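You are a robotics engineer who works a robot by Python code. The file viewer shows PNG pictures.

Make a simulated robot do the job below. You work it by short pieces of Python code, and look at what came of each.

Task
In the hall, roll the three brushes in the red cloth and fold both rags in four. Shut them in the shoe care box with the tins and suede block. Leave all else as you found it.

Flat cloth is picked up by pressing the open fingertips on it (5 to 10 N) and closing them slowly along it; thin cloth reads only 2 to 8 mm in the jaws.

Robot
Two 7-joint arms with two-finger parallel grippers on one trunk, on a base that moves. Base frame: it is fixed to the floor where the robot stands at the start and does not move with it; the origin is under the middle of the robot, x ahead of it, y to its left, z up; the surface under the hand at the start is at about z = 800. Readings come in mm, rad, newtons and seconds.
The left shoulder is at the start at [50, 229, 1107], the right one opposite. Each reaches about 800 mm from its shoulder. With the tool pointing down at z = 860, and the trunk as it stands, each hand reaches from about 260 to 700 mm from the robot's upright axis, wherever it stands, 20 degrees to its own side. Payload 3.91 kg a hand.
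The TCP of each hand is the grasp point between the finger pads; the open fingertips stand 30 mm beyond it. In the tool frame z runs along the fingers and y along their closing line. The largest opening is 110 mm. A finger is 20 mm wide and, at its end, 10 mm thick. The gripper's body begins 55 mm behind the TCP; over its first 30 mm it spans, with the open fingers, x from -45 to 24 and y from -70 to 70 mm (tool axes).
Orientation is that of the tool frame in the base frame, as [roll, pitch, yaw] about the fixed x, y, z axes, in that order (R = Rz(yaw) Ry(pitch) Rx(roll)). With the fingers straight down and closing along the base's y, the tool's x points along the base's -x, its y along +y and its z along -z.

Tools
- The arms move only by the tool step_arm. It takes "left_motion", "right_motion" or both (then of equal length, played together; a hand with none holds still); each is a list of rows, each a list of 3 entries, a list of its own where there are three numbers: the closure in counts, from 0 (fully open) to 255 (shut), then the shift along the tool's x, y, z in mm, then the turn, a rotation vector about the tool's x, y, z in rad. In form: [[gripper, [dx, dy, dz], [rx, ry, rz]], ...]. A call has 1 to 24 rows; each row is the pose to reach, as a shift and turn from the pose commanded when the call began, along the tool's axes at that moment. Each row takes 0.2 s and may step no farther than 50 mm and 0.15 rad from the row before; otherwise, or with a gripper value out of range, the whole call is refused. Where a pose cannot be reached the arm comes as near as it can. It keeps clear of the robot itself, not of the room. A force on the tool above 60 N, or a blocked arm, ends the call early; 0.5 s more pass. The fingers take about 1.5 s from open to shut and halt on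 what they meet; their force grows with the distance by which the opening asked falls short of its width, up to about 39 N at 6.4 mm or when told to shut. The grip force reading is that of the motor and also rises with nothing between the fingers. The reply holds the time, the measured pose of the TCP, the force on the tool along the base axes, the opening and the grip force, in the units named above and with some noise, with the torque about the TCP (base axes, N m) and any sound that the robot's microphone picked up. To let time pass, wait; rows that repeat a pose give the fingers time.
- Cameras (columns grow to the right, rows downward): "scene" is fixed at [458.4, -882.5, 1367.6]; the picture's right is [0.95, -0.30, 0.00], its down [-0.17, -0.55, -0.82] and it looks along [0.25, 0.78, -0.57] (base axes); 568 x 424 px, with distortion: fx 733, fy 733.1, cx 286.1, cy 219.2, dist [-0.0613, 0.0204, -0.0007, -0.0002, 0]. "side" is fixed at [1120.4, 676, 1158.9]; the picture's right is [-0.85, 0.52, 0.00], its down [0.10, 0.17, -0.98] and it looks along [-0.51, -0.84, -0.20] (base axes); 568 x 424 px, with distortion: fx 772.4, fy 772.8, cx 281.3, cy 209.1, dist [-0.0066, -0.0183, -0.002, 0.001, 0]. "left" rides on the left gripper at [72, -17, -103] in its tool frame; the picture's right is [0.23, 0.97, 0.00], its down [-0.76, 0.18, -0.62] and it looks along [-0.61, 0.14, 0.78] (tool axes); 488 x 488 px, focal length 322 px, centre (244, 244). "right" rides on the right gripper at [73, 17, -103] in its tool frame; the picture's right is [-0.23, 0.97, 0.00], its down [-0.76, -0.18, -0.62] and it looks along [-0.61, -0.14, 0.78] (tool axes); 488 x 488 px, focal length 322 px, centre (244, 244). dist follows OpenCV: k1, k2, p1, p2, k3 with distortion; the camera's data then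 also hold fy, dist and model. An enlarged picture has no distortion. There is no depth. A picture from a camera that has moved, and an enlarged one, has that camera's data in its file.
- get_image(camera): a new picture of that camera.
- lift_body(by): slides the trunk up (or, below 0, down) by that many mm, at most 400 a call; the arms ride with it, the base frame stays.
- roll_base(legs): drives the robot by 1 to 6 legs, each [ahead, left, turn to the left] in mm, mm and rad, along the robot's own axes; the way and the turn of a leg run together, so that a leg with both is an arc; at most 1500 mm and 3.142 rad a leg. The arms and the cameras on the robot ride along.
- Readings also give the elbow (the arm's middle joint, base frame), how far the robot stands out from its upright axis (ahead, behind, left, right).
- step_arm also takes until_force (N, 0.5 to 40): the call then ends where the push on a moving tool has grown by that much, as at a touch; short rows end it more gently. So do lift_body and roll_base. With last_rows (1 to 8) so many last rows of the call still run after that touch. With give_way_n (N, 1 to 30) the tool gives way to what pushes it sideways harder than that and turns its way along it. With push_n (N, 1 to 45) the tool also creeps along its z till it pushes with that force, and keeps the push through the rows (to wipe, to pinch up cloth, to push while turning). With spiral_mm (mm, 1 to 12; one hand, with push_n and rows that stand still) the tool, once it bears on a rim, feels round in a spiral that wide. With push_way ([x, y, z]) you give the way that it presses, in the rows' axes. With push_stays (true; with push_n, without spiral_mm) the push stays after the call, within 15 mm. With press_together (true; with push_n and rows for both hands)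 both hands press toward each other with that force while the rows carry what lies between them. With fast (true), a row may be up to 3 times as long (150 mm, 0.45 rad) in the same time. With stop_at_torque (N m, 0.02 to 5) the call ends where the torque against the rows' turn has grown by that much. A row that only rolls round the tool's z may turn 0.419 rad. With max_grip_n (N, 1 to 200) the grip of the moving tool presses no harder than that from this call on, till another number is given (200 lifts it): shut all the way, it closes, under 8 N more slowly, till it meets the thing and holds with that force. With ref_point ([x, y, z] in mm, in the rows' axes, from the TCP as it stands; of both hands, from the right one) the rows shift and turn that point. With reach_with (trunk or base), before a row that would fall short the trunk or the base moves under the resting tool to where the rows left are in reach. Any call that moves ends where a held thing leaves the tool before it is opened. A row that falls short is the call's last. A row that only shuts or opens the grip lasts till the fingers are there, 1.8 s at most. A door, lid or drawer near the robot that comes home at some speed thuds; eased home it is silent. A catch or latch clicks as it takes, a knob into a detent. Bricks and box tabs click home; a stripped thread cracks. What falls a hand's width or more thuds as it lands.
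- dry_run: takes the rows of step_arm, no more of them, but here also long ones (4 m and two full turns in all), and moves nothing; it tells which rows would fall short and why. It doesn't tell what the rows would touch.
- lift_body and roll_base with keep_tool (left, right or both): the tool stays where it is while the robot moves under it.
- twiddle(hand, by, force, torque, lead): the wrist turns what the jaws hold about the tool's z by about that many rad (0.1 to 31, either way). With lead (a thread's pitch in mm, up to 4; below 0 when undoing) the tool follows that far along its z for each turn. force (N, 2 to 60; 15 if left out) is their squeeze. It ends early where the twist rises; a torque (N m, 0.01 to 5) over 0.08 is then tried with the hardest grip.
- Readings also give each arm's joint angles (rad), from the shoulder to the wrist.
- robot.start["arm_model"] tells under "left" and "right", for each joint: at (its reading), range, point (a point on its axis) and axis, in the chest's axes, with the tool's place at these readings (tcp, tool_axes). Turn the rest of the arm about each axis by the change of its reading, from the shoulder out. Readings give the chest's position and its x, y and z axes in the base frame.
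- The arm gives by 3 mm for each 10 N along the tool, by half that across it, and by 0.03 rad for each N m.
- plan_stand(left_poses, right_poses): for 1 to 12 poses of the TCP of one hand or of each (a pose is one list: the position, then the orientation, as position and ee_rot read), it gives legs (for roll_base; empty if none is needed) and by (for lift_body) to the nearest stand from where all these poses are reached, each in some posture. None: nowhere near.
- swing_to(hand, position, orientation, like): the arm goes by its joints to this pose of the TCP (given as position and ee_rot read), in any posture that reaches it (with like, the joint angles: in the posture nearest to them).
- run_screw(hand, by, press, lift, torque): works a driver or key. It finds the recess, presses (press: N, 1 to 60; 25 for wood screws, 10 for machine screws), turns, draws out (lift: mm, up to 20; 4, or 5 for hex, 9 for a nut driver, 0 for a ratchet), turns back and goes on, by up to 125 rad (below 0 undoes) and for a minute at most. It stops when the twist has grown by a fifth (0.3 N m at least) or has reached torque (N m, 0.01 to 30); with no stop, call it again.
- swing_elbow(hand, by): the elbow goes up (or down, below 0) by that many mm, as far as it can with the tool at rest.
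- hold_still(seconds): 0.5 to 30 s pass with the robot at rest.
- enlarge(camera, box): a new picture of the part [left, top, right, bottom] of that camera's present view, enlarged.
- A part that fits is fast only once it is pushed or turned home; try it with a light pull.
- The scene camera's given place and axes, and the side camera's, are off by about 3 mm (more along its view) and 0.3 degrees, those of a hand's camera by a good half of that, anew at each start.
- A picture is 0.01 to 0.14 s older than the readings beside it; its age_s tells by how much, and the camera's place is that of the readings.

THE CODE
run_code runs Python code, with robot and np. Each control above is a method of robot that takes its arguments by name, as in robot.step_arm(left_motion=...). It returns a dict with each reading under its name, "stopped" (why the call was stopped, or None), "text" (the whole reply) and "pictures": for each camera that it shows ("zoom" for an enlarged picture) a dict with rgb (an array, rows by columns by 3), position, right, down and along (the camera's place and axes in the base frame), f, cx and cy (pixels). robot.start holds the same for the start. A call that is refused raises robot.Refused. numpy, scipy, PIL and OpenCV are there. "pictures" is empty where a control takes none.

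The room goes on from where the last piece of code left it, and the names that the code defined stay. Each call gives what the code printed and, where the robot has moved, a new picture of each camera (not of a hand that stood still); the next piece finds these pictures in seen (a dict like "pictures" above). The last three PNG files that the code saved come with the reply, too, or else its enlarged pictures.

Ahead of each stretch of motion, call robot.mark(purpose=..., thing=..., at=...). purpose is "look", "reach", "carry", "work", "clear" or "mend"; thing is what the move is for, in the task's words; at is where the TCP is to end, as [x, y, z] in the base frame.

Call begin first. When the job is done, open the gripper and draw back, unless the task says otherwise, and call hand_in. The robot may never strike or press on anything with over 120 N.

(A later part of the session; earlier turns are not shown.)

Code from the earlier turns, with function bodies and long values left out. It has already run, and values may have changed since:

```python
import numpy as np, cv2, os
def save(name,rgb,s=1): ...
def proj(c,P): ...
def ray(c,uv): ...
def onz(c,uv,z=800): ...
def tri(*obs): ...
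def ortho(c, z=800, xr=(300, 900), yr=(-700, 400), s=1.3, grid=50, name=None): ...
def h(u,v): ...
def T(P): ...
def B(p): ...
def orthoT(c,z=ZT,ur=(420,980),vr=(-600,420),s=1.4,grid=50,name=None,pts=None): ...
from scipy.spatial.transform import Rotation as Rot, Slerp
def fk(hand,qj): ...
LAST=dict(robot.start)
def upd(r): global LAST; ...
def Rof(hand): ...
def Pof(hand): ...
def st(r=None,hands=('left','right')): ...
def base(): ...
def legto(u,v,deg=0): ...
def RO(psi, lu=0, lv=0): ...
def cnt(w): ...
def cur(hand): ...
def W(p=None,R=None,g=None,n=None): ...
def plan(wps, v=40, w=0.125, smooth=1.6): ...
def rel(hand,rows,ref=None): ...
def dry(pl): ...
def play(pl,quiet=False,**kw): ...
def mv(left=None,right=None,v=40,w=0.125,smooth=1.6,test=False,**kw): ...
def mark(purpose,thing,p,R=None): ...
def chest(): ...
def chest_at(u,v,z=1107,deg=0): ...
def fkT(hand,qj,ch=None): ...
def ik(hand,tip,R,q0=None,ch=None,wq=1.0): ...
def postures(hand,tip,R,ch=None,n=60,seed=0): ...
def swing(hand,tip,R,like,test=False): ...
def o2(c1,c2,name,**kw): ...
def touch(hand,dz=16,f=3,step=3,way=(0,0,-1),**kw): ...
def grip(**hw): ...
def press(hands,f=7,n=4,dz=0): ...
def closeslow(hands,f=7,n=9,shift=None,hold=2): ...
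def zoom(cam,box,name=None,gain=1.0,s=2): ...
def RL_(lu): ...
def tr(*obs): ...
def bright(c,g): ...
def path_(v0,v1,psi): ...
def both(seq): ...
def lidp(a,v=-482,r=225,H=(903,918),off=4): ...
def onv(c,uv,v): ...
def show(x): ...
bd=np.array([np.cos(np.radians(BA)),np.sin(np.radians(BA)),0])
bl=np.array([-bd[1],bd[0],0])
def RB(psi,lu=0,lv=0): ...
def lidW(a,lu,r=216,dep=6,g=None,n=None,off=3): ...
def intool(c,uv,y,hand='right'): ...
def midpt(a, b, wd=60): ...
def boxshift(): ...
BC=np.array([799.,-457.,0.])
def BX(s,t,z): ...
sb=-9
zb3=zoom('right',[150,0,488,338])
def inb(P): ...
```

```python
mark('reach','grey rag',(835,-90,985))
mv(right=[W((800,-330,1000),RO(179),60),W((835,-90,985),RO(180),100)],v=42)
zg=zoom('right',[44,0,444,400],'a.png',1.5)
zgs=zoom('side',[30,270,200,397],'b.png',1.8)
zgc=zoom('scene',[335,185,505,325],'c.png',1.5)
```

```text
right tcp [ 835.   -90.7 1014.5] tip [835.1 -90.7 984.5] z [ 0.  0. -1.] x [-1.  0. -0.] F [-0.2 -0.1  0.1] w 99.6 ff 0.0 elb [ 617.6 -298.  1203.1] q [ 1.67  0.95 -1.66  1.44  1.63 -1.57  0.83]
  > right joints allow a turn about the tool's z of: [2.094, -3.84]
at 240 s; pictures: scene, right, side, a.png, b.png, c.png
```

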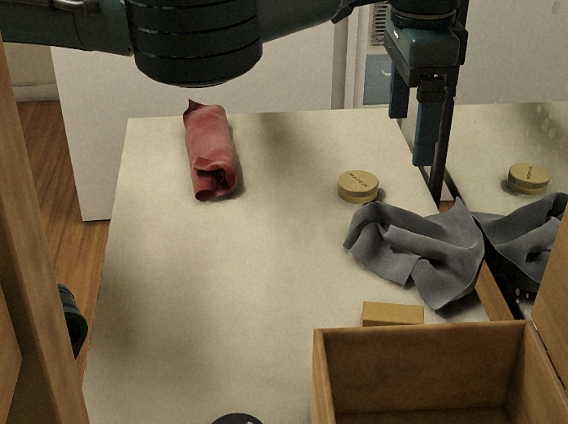

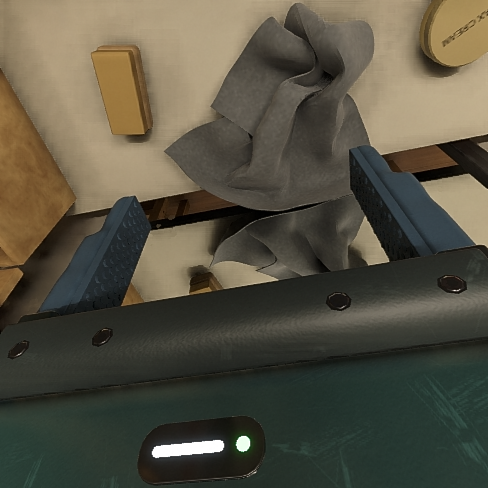

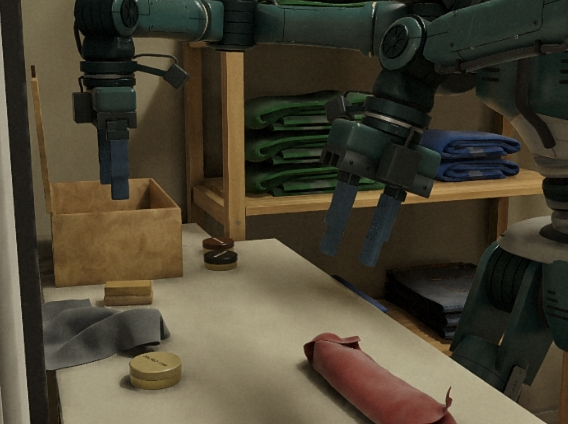

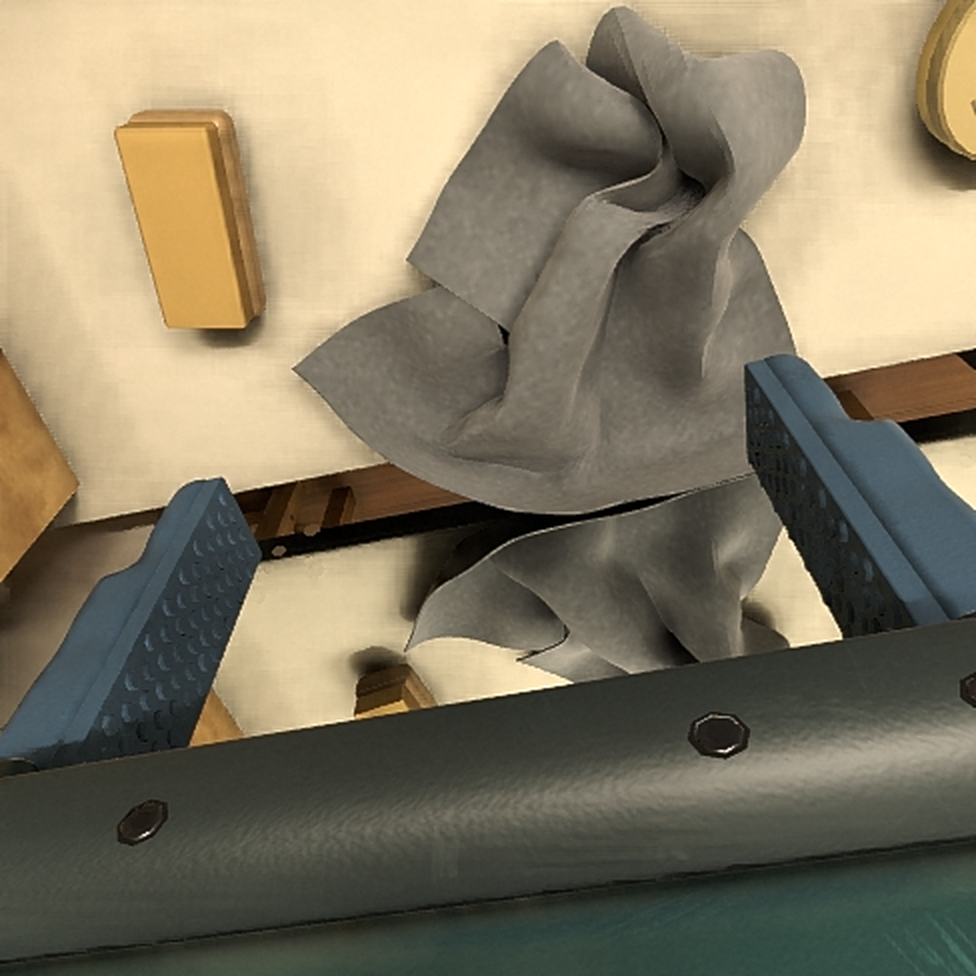

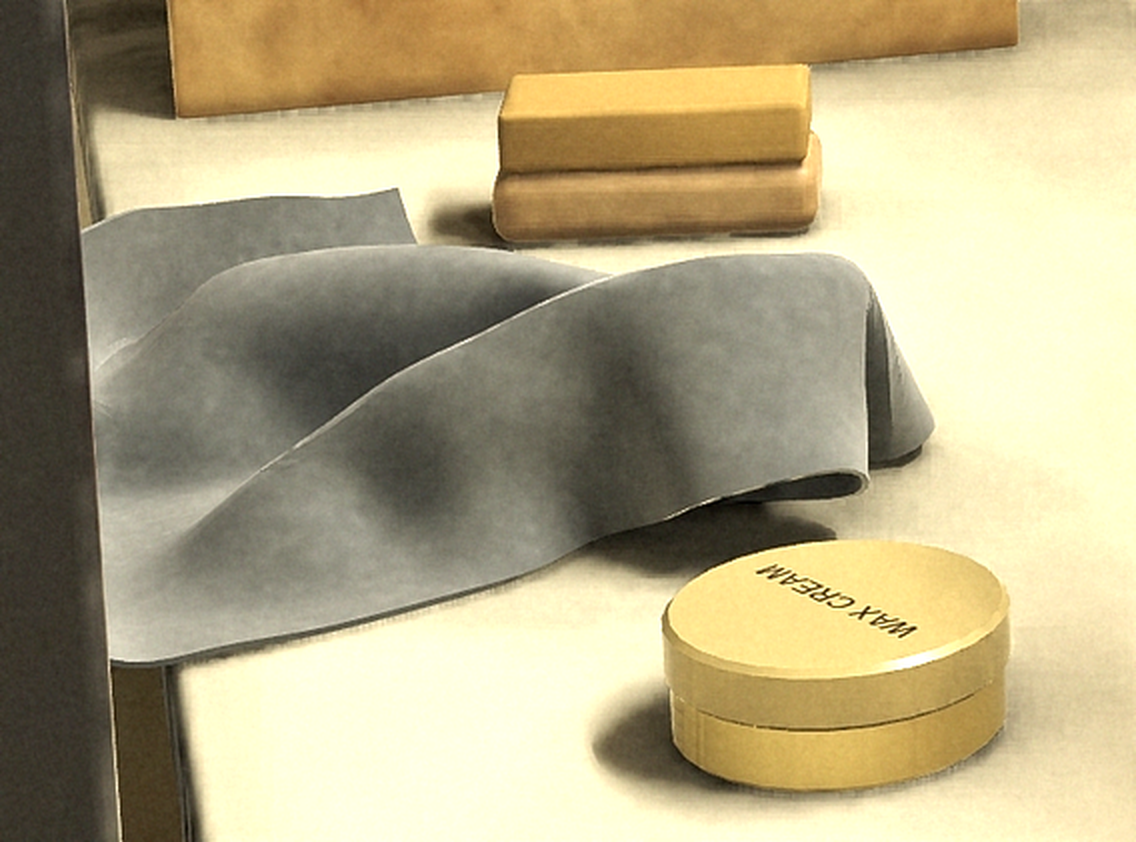

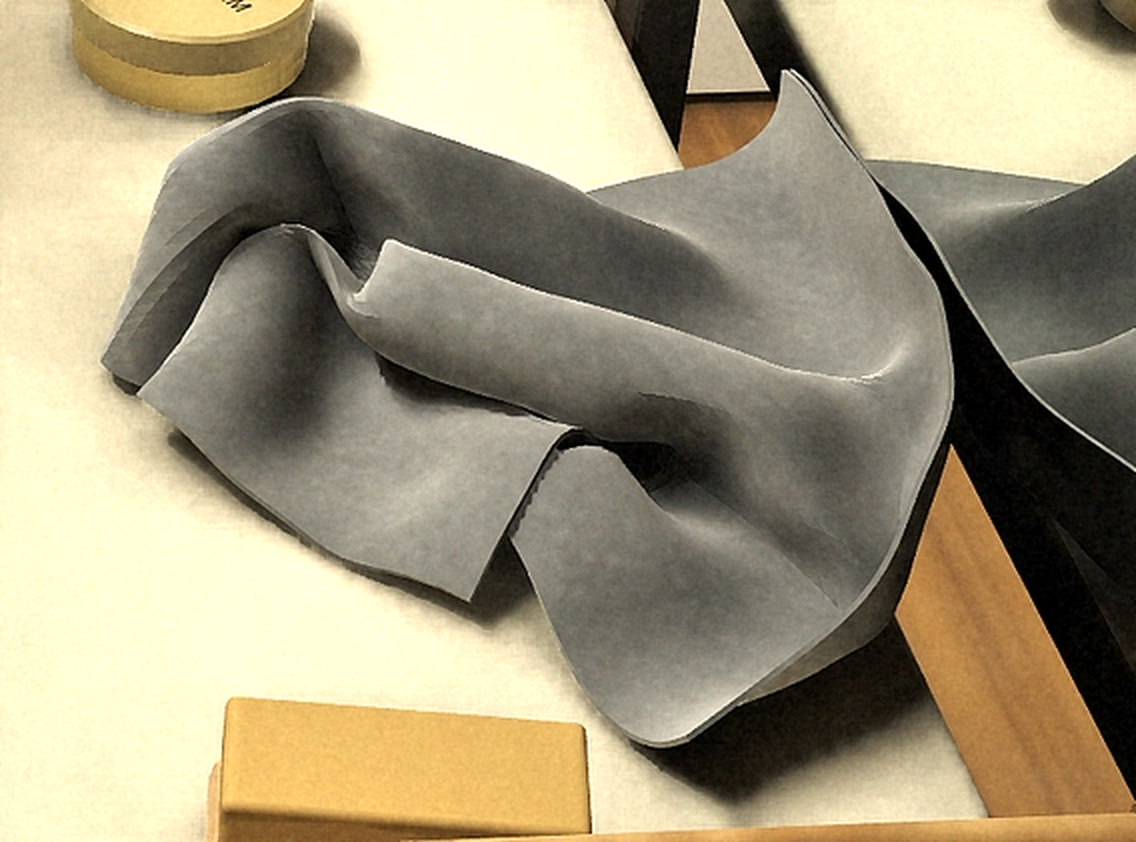

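```python
def t3(*o):
    P,e_=tri(*o); return T(P),e_
print('A',t3((zg,h(294,370)),(zgs,h(398,189))))
print('A in scene',2*proj(zgc,tri((zg,h(294,370)),(zgs,h(398,189)))[0]))
print('C',t3((zg,h(407,260)),(zgc,h(470,600))))
def curve_match(c1,pts1,c2,pts2):
    # for every point of curve 1 the best matching point on polyline 2
    P2=np.array(pts2,float); dense=np.concatenate([np.linspace(P2[i],P2[i+1],30) for i in range(len(P2)-1)])
    out=[]
    for p in pts1:
        best=min(((tri((c1,h(*p)),(c2,h(*q)))) for q in dense),key=lambda x:x[1][0]); out.append((T(best[0]),best[1][0]))
    return out
for x in curve_match(zg,[(310,387),(335,415),(360,440),(385,460),(430,484),(480,504),(540,514),(620,505),(740,474)],zgc,[(660,745),(690,738),(740,698),(800,650),(860,600),(900,545),(930,480),(952,400),(945,310),(910,240),(865,170),(790,72)]): print('far edge',x)
for x in curve_match(zg,[(312,352),(335,331),(365,314),(400,298),(435,288)],zgc,[(660,745),(630,735),(600,708),(575,670),(550,615),(528,565),(510,538)]): print('front edge',x)
print('B scene',T(onz(zgc,h(785,70),830)))
```

```text
A (array([ 863.7, -174.8,  822.2]), array([0.1, 0.1]))
A in scene [686.04971526 712.76165467]
C (array([ 837.4, -122.1,  807.7]), array([0.9, 0.9]))
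far edge (array([ 872.4, -172.1,  820. ]), np.float64(0.1))
far edge (array([ 884.5, -165.3,  824. ]), np.float64(0.1))
far edge (array([ 896. , -158.3,  827.4]), np.float64(0.0))
far edge (array([ 905.8, -150.5,  829.9]), np.float64(0.0))
far edge (array([ 918.7, -134.8,  833.7]), np.float64(0.1))
far edge (array([ 929.7, -116.2,  839.5]), np.float64(0.0))
far edge (array([937. , -92.6, 844.3]), np.float64(0.1))
far edge (array([941.1, -60.1, 842.4]), np.float64(0.4))
far edge (array([966.5,  -1.9, 798.3]), np.float64(0.0))
front edge (array([ 862.2, -169.2,  809.6]), np.float64(0.5))
front edge (array([ 858.7, -159. ,  803.7]), np.float64(0.0))
front edge (array([ 855.9, -145.6,  801.1]), np.float64(0.0))
front edge (array([ 851.3, -129.1,  806.9]), np.float64(0.0))
front edge (array([ 851.1, -115. ,  806.3]), np.float64(0.0))
B scene [940.6  24.6 830. ]
at 240 s; pictures: none, as the robot has not moved
```

```python
mark('reach','grey rag',(877,-164,806),RO(207,5))
mv(right=[W((872,-160,870),RO(207,5),40),W((876,-164,842),RO(207,5),38)],v=35,smooth=1.2)
zg2=zoom('right',[94,40,394,340],'a.png',1.5)
print(2*proj(zg2,B(np.array([[863.7,-174.8,822.2],[884.5,-165.3,824.],[905.8,-150.5,829.9]]))) if False else [ (2*proj(zg2,B(p))).round() for p in ([863.7,-174.8,822.2],[884.5,-165.3,824.],[905.8,-150.5,829.9])])
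```

```text
right tcp [ 873.5 -164.3  871.6] tip [ 876.  -164.3  841.7] z [ 0.08  0.   -1.  ] x [-0.89 -0.45 -0.07] F [-0.4  0.1  0.1] w 38.9 ff 0.0 elb [ 608.9 -307.  1151. ] q [ 1.41  0.98 -1.72  1.23  1.54 -1.2   0.13]
  > right joints allow a turn about the tool's z of: [2.793, -3.142]
[array([437., 340.]), array([467., 477.]), array([521., 616.])]
at 242 s; pictures: scene, right, side, a.png
```

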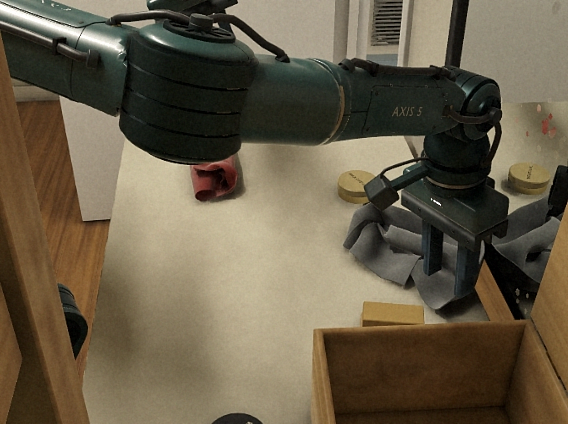

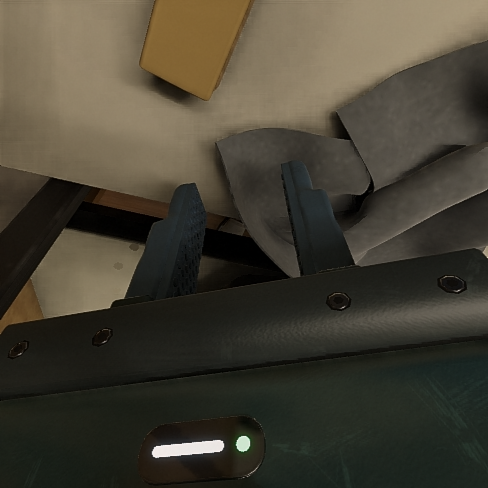

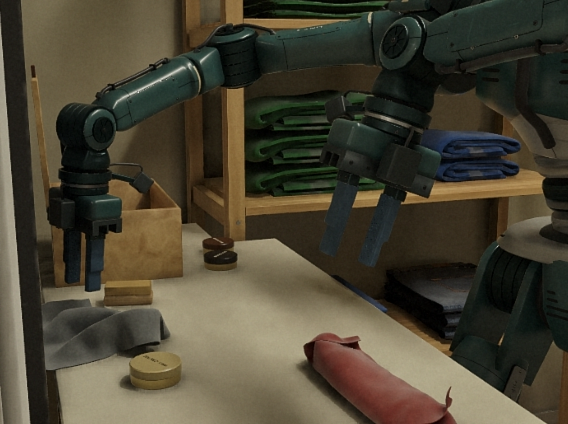

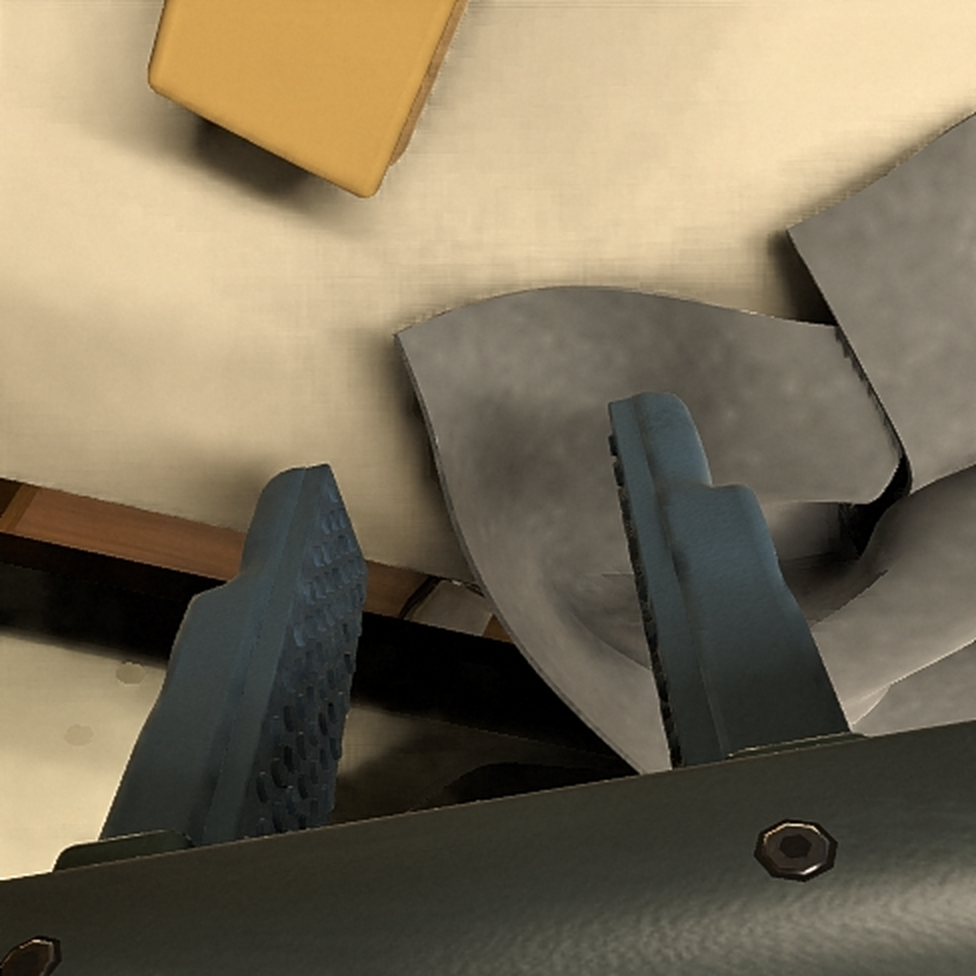

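```python
print(t3((zg2,h(394,335)),(zgs,h(398,189))),t3((zg2,h(394,335)),(zg,h(294,370))))
mv(right=[W((877.5,-168,805.5),RO(207,5),38)],v=18,smooth=1.0)
r=grip(right=0,max_grip_n=200)
zoom('right',[94,40,394,340],'a.png',1.5)
seqA=[W((872,-160,870),RO(215,8),0),W((810,-135,1000),RO(245,18),0),W((715,-135,1110),RO(268,30),0),W((690,-150,1150),RO(270,32),0)]
mv(right=seqA,v=30,test=True)
```

```text
(array([ 864. , -180.9,  820.8]), array([1., 1.])) (array([ 870.2, -180.6,  807.6]), array([1.4, 1.4]))
right tcp [ 875.  -167.5  835.5] tip [ 877.6 -167.6  805.6] z [ 0.09 -0.   -1.  ] x [-0.89 -0.45 -0.08] F [ 0.3  0.1 -0.1] w 38.9 ff 0.1 elb [ 612.5 -298.4 1138.1] q [ 1.34  0.94 -1.75  1.16  1.54 -1.11  0.11]
  > right joints allow a turn about the tool's z of: [2.793, -2.967]
right tcp [ 874.8 -168.3  835.9] tip [ 877.5 -168.3  806. ] z [ 0.09 -0.   -1.  ] x [-0.89 -0.45 -0.08] F [-0.2  0.2  1.1] w 1.9 ff 39.2 elb [ 612.5 -299.2 1139. ] q [ 1.34  0.95 -1.75  1.16  1.54 -1.11  0.11]
  > right joints allow a turn about the tool's z of: [2.793, -2.967]
16 rows; dry: every row is in reach
at 244 s; pictures: scene, right, side, a.png
```

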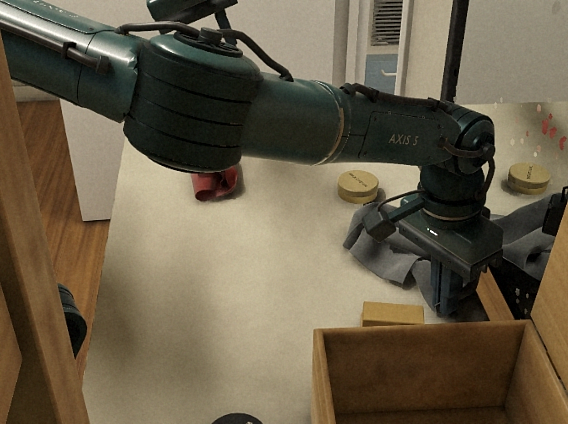

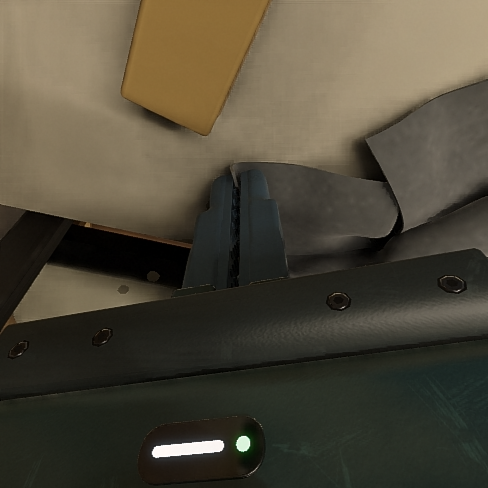

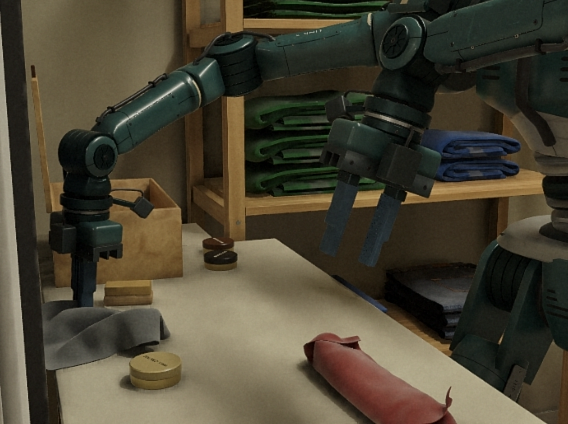

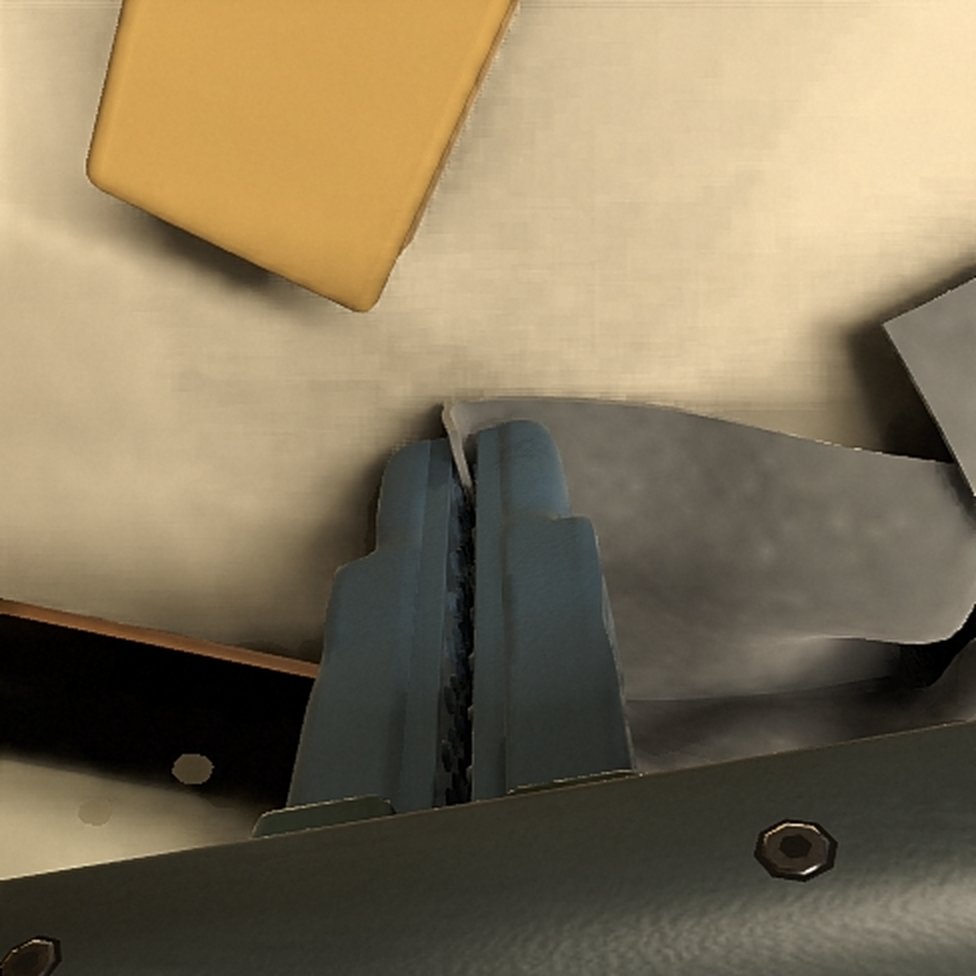

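```python
mark('work','grey rag',(700,-150,1150),RO(270,30))
seqA=[W((872,-160,870),RO(215,8),0),W((820,-130,1000),RO(245,18),0),W((735,-135,1110),RO(268,28),0),W((700,-150,1150),RO(270,30),0)]
mv(right=seqA,v=28)
robot.hold_still(seconds=0.5)
zgs=zoom('side',[110,40,400,340],'b.png',1.6)
zgc=zoom('scene',[170,0,470,300],'c.png',1.4)
```

```text
right tcp [ 684.5 -150.  1175.7] tip [ 699.5 -150.  1149.7] z [ 0.5  -0.   -0.87] x [-0. -1. -0.] F [ 0.2  0.1 -0.2] w 1.9 ff 38.6 elb [ 502.6 -407.4 1213. ] q [ 2.01  1.45 -1.38  2.3   1.54 -1.8  -0.42]
  > right joints allow a turn about the tool's z of: [3.316, -2.443]
at 250 s; pictures: scene, right, side, b.png, c.png
```

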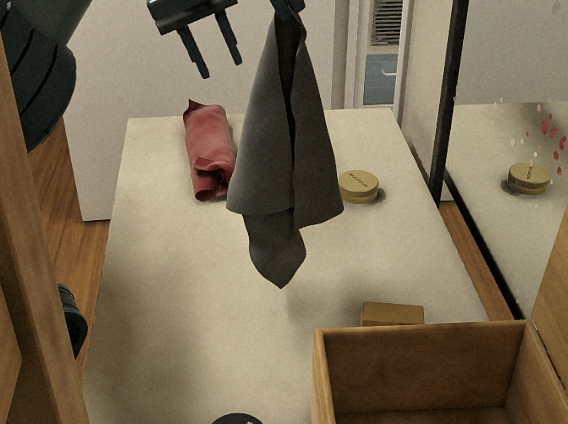

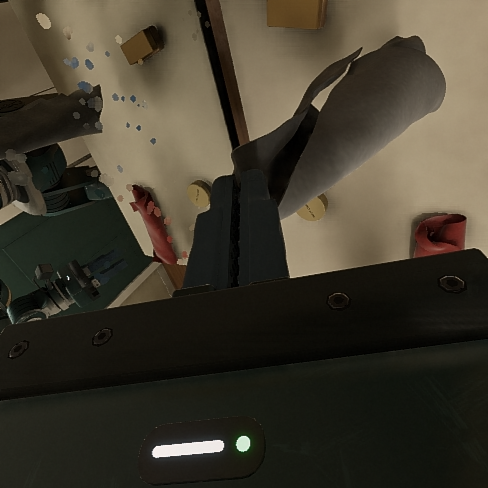

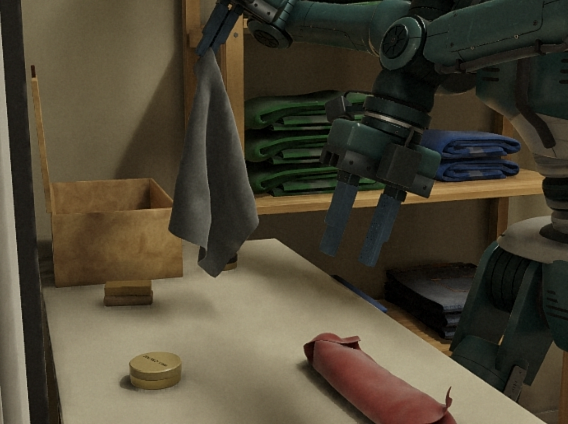

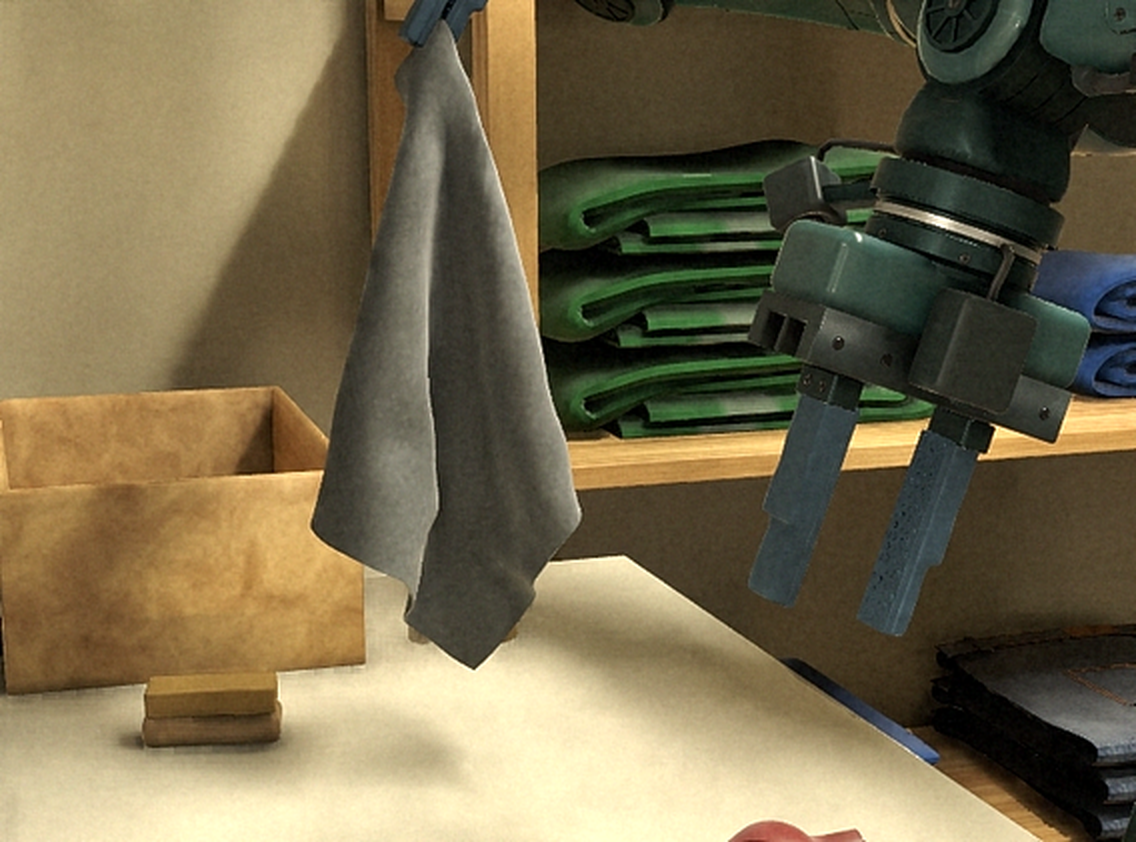

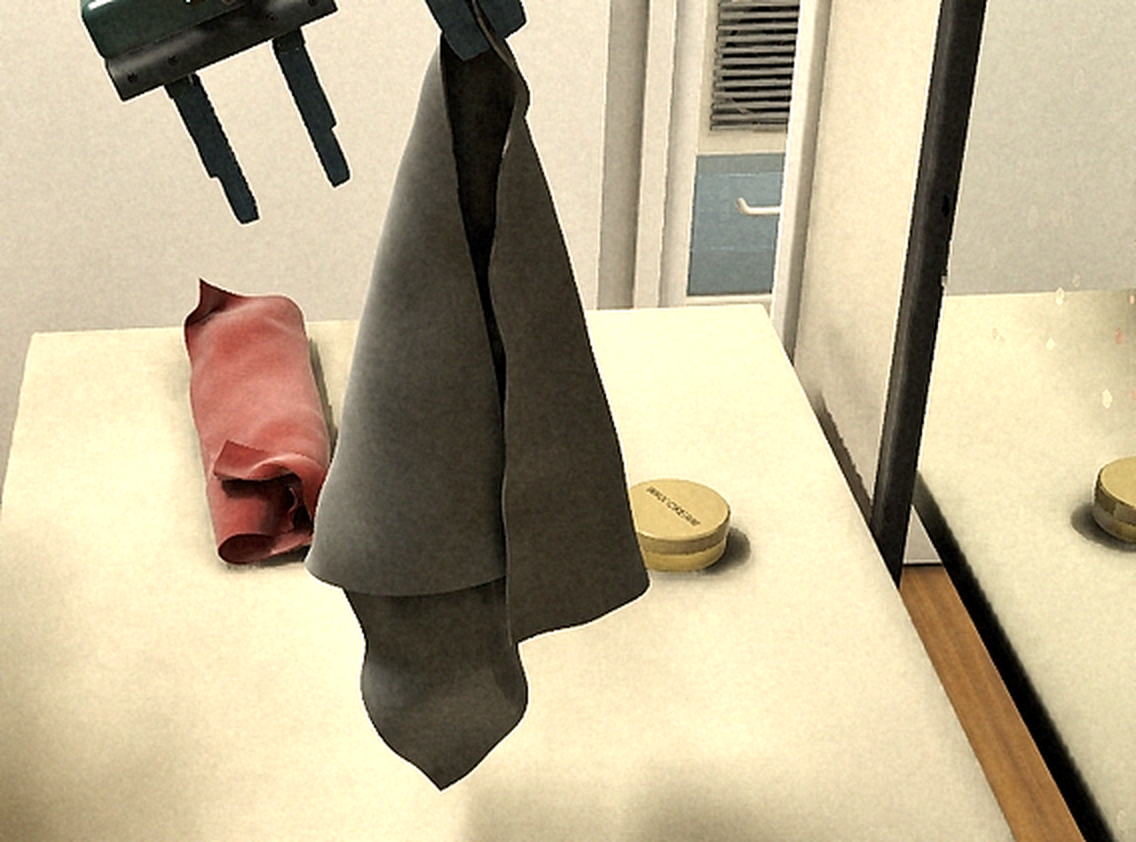

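```python
print('C',t3((zgc,h(514,641)),(seen['right'],(362,47))))
print('D',t3((zgc,h(442,790)),(zgs,h(474,669))))
zh=zoom('right',[220,0,470,250],'a.png',1.9)
qR=np.array(LAST['right_joint angles']); qL=np.array(LAST['left_joint angles'])
for tip,R in [((700,-120,1150),RO(230,25)),((700,-100,1150),RO(185,22)),((690,-150,1110),RO(130,15,20)),((680,-190,1070),RO(90,5,40)),((560,-190,1060),RO(90,0,40)),((690,-190,930),RO(90,0,40)),((560,-190,835),RO(90,40,30))]:
    qR,e_,el=ik('right',np.array(tip,float),R,qR); print('R',tip,qR.round(2),round(e_,1),el.round())
for tip,R in [((650,-20,925),RO(270,0,-60)),((650,-110,905),RO(270,0,-65)),((680,35,1070),RO(270,5,-20)),((560,35,1060),RO(270,0,-20)),((690,35,930),RO(270,0,-10)),((560,35,835),RO(270,40,-10))]:
    qL,e_,el=ik('left',np.array(tip,float),R,qL); print('L',tip,qL.round(2),round(e_,1),el.round())
```

```text
C (array([ 705.6, -157.2,  924. ]), array([2.8, 2.8]))
D (array([ 681. , -141.7,  842.7]), array([1.1, 1.1]))
R (700, -120, 1150) [ 2.    1.31 -1.4   2.23  1.6  -1.83  0.35] 0.0 [ 534. -386. 1229.]
R (700, -100, 1150) [ 2.01  1.23 -1.42  2.18  1.64 -1.84  1.18] 0.0 [ 551. -370. 1239.]
R (690, -150, 1110) [ 1.96  1.64 -1.48  2.17  1.83 -1.54  1.85] 0.0 [ 454. -431. 1186.]
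R (680, -190, 1070) [ 1.89  1.86 -1.64  1.98  2.15 -1.41  2.1 ] 0.0 [ 393. -444. 1162.]
R (560, -190, 1060) [ 1.89  2.19 -1.57  2.29  2.22 -1.54  2.12] 0.0 [ 295. -439. 1135.]
R (690, -190, 930) [ 1.71  1.76 -1.96  1.85  2.18 -1.1   1.76] 0.0 [ 420. -440. 1172.]
R (560, -190, 835) [ 1.33  2.09 -2.55  2.41  2.16  0.38  1.05] 0.0 [ 310. -445. 1204.]
L (650, -20, 925) [ 1.01  0.09 -1.32  1.4  -1.37  0.89 -0.96] 0.0 [ 445.  390. 1023.]
L (650, -110, 905) [ 0.92 -0.15 -1.34  1.17 -1.37  0.8  -1.06] 0.0 [ 450.  314. 1005.]
L (680, 35, 1070) [ 1.66 -0.07 -1.38  1.32 -1.44  1.42 -0.49] 0.0 [ 501.  357. 1216.]
L (560, 35, 1060) [ 1.64  0.06 -1.38  1.78 -1.4   1.4  -0.17] 0.0 [ 490.  397. 1212.]
L (690, 35, 930) [ 1.5  -0.22 -1.6   1.1  -1.53  1.38 -0.6 ] 0.0 [ 507.  311. 1162.]
L (560, 35, 835) [ 1.13 -0.04 -1.95  1.98 -2.83  1.5   0.37] 0.0 [ 470.  357. 1048.]
at 253 s; pictures: a.png
```

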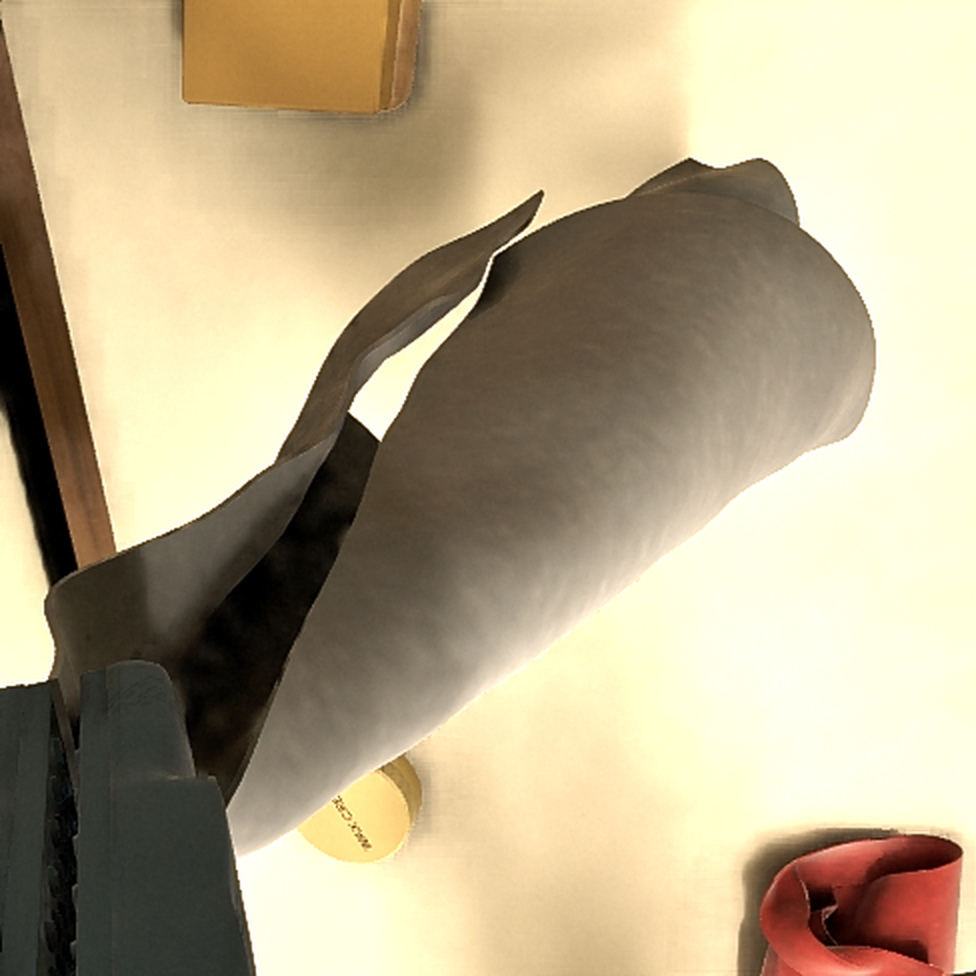

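```python
def RZ(a): return Rot.from_euler('z',a,degrees=True).as_matrix()
qR=np.array(LAST['right_joint angles']); qL=np.array(LAST['left_joint angles'])
for tip,R in [((755,-10,1150),RZ(-8)@RO(270,30)),((730,-90,1130),RO(200,22,5)),((690,-150,1110),RO(130,15,20)),((680,-190,1070),RO(90,5,40))]:
    qR,e_,el=ik('right',np.array(tip,float),R,qR); print('R',tip,qR.round(2),round(e_,1),el.round())
for tip,R in [((660,120,945),RO(310,45)),((690,-5,935),RZ(-8)@RO(0,80)),((775,-17,927),RZ(-8)@RO(0,80)),((730,20,980),RZ(-45)@RO(0,55)),((680,35,1070),RO(270,5,-20))]:
    qL,e_,el=ik('left',np.array(tip,float),R,qL); print('L',tip,qL.round(2),round(e_,1),el.round(),fkT('left',qL)[2][5].round())
pl=plan(dict(right=[W((735,-70,1150),RZ(-4)@RO(270,30),0),W((755,-10,1150),RZ(-8)@RO(270,30),0)],left=[W((655,130,945),RO(310,45),35),W((675,-3,938),RZ(-8)@RO(0,80),30)]),v=30,w=0.11)
dry(pl)
```

```text
R (755, -10, 1150) [ 1.94  0.88 -1.48  2.01  1.41 -1.82 -0.04] 0.0 [ 614. -284. 1264.]
R (730, -90, 1130) [ 1.92  1.25 -1.43  2.12  1.58 -1.7   0.87] 0.0 [ 551. -372. 1228.]
R (690, -150, 1110) [ 1.92  1.64 -1.44  2.17  1.83 -1.54  1.85] 0.0 [ 454. -431. 1187.]
R (680, -190, 1070) [ 1.85  1.86 -1.61  1.98  2.16 -1.4   2.09] 0.0 [ 392. -445. 1165.]
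L (660, 120, 945) [ 1.41  0.14 -1.72  2.   -2.58  1.49  0.74] 0.0 [ 478.  418. 1131.] [ 504.  120. 1101.]
L (690, -5, 935) [ 1.72 -0.38 -2.19  1.77 -2.84  1.43  2.24] 48.9 [ 506.  265. 1215.] [ 484.   34. 1025.]
L (775, -17, 927) [ 1.66 -0.38 -2.19  1.46 -2.84  1.15  2.12] 56.7 [ 507.  266. 1197.] [ 566.   27. 1024.]
L (730, 20, 980) [ 1.94 -0.07 -2.22  1.68 -2.84  0.29  1.87] 0.0 [ 485.  358. 1286.] [ 603.  147. 1106.]
L (680, 35, 1070) [ 2.52 -0.38 -2.51  1.38 -2.84 -0.84  1.77] 13.4 [ 408.  235. 1406.] [ 654.  124. 1275.]
18 rows; dry: left hand would fall short: row 16, 17, 18 (row 16: joint 2, 5 at its end (1 is at the shoulder); short by 12.0 mm and 0.087 rad; another posture of the arm reaches the last pose; with reach_with the robot looks for a place from which the rows are in reach)
at 253 s; pictures: scene, side
```

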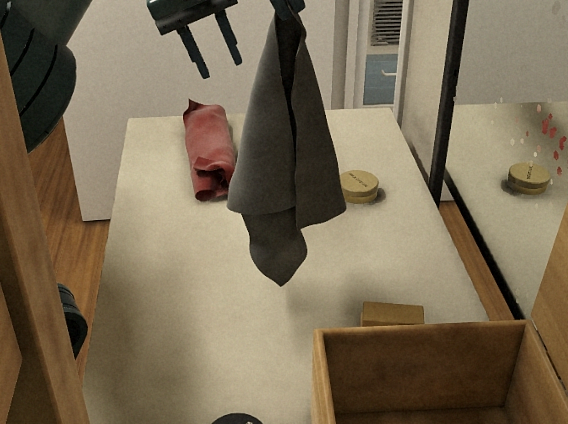

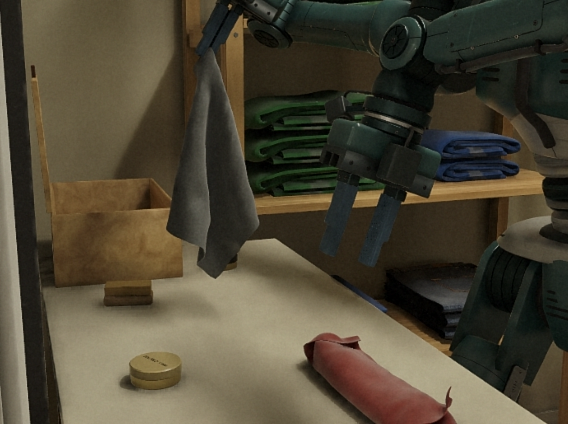

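```python
for a in (-40,-55,-70):
  for (u_,v_,z_) in ((720,-60,1130),(740,-120,1130),(760,-160,1130),(700,-120,1130)):
    qR,e1,el1=ik('right',np.array([u_,v_,z_],float),RZ(a)@RO(270,30))
    qR2,e1b,_=ik('right',np.array([u_,v_,z_],float),RZ(a*0.4)@RO(270+a*0.6,27))
    R=RZ(a)@RO(0,85); c=np.array([u_,v_,z_-222.])
    qL=np.array(LAST['left_joint angles'])
    qL,_,_=ik('left',np.array([650,100,940.]),RO(275,15,-40),qL)
    qL,e2,el2=ik('left',c-80*R[:,2],R,qL); qL2,e3,el3=ik('left',c+20*R[:,2],R,qL)
    print(a,(u_,v_),'R',round(e1,1),qR[5].round(2),el1.round(),'| R2',round(e1b,1),qR2[5].round(2),'| L',round(e2,1),round(e3,1),qL2.round(2),el3.round())
```

```text
-40 (720, -60) R 0.0 -1.99 [ 608. -286. 1279.] | R2 0.0 -1.88 | L 0.0 0.0 [ 0.29 -0.25 -0.92  1.33 -2.68  0.24 -0.38] [321. 239. 905.]
-40 (740, -120) R 0.0 -1.99 [ 582. -334. 1256.] | R2 0.0 -1.85 | L 0.0 10.6 [ 0.42 -0.38 -1.01  1.07 -2.84  0.12 -0.14] [358. 212. 932.]
-40 (760, -160) R 0.0 -1.99 [ 566. -356. 1236.] | R2 0.0 -1.82 | L 0.0 43.8 [ 0.57 -0.38 -1.13  0.98 -2.84  0.08  0.07] [391. 222. 952.]
-40 (700, -120) R 0.0 -1.99 [ 570. -342. 1269.] | R2 0.0 -1.9 | L 0.0 5.5 [ 0.22 -0.38 -0.94  1.24 -2.84  0.2  -0.34] [309. 195. 912.]
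-55 (720, -60) R 0.0 -1.99 [ 609. -266. 1303.] | R2 0.0 -1.92 | L 0.0 0.0 [ 0.85 -0.05 -1.52  1.24 -1.96 -0.06 -0.32] [429. 340. 982.]
-55 (740, -120) R 0.0 -1.99 [ 586. -315. 1286.] | R2 0.0 -1.9 | L 0.0 0.0 [ 0.91 -0.28 -1.6   0.96 -2.09 -0.14 -0.1 ] [ 450.  274. 1004.]
-55 (760, -160) R 0.0 -1.99 [ 573. -339. 1269.] | R2 0.0 -1.86 | L 0.0 19.3 [ 0.9  -0.38 -1.57  0.83 -2.34 -0.13  0.13] [ 449.  241. 1010.]
-55 (700, -120) R 0.0 -1.99 [ 574. -323. 1297.] | R2 0.0 -1.94 | L 0.0 0.0 [ 0.65 -0.21 -1.33  1.18 -2.2   0.07 -0.36] [399. 278. 949.]
-70 (720, -60) R 0.0 -1.99 [ 609. -248. 1320.] | R2 0.0 -1.96 | L 0.0 0.0 [ 0.65 -0.17 -1.03  1.04 -1.22  0.61 -1.49] [402. 292. 951.]
-70 (740, -120) R 0.0 -1.99 [ 590. -295. 1308.] | R2 0.0 -1.94 | L 0.0 0.0 [ 0.77 -0.38 -1.13  0.71 -0.95  0.57 -1.72] [432. 237. 989.]
-70 (760, -160) R 0.0 -1.99 [ 578. -319. 1295.] | R2 0.0 -1.91 | L 0.0 31.2 [ 0.96 -0.38 -1.57  0.72 -0.17  0.39 -2.02] [ 460.  245. 1025.]
-70 (700, -120) R 0.0 -1.99 [ 578. -305. 1317.] | R2 0.0 -1.98 | L 0.0 0.0 [ 0.62 -0.28 -1.09  1.   -1.28  0.51 -1.47] [400. 256. 952.]
at 253 s; pictures: none, as the robot has not moved
```

```python
RLc=RZ(-72)@RO(0,85); cpre=np.array([712,-76,908.])-115*RLc[:,2]
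pl=plan(dict(right=[W((705,-110,1140),RZ(-15)@RO(249,29),0),W((712,-72,1132),RZ(-30)@RO(228,27),0)],left=[W((660,125,935),RO(280,15,-42),34),W(cpre,RLc,28)]),v=30,w=0.1,smooth=2)
r=dry(pl)
qL=np.array(LAST['left_joint angles'])
for p,R,g in pl['left'][::3]:
    qL,e_,el=ik('left',p,R,qL); print(p.round(),qL.round(2),round(e_,1),el.round(),fkT('left',qL)[2][5].round())
if 'every row' in r['text']:
    mark('reach','grey rag',np.array([712,-76,908.]),RLc)
    play(pl)
    upd(robot.hold_still(seconds=1.0))
    zl=zoom('left',[94,20,394,320],'a.png',1.8)
    zgs=zoom('side',[150,120,390,300],'b.png',1.6)
    zgc=zoom('scene',[190,80,430,260],'c.png',1.6)
```

```text
17 rows; dry: every row is in reach
[641. 197. 950.] [ 1.67  0.34 -1.77  1.93 -1.88  1.26 -0.16] 0.0 [ 450.  474. 1210.] [ 566.  202. 1156.]
[648. 171. 944.] [ 1.56  0.41 -1.69  1.89 -1.8   1.08 -0.22] 0.0 [ 438.  491. 1181.] [ 581.  229. 1146.]
[655. 142. 938.] [ 1.42  0.46 -1.61  1.82 -1.69  0.88 -0.33] 0.0 [ 425.  502. 1141.] [ 595.  256. 1117.]
[663. 109. 932.] [ 1.23  0.47 -1.52  1.75 -1.55  0.68 -0.52] 0.0 [ 411.  500. 1091.] [ 603.  269. 1070.]
[670.  71. 925.] [ 0.95  0.41 -1.35  1.65 -1.35  0.55 -0.9 ] 0.0 [ 389.  474. 1019.] [ 604.  264. 1007.]
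[676.  36. 919.] [ 0.66  0.25 -1.1   1.47 -1.12  0.62 -1.36] 0.0 [361. 415. 950.] [608. 244. 944.]
right tcp [ 700.   -65.3 1158.3] tip [ 711.9  -72.  1131.6] z [ 0.4  -0.22 -0.89] x [-0.88 -0.35 -0.31] F [ 0.4  0.2 -0.1] w 1.9 ff 39.2 elb [ 582.  -317.7 1290.9] q [ 2.18  0.98 -1.76  2.14  1.58 -1.85  1.08]
left tcp [667.7  61.5 920.6] tip [676.9  33.  917.9] z [ 0.31 -0.95 -0.09] x [ 0.02 -0.09  1.  ] F [ 0.7  0.  -0.9] w 29.3 ff 0.1 elb [362.1 412.2 950. ] q [ 0.66  0.24 -1.11  1.45 -1.05  0.62 -1.43]
  > left joints allow a turn about the tool's z of: [1.571, -5.934]
  > right joints allow a turn about the tool's z of: [1.92, -4.014]
at 258 s; pictures: scene, right, left, side, a.png, b.png, c.png
```

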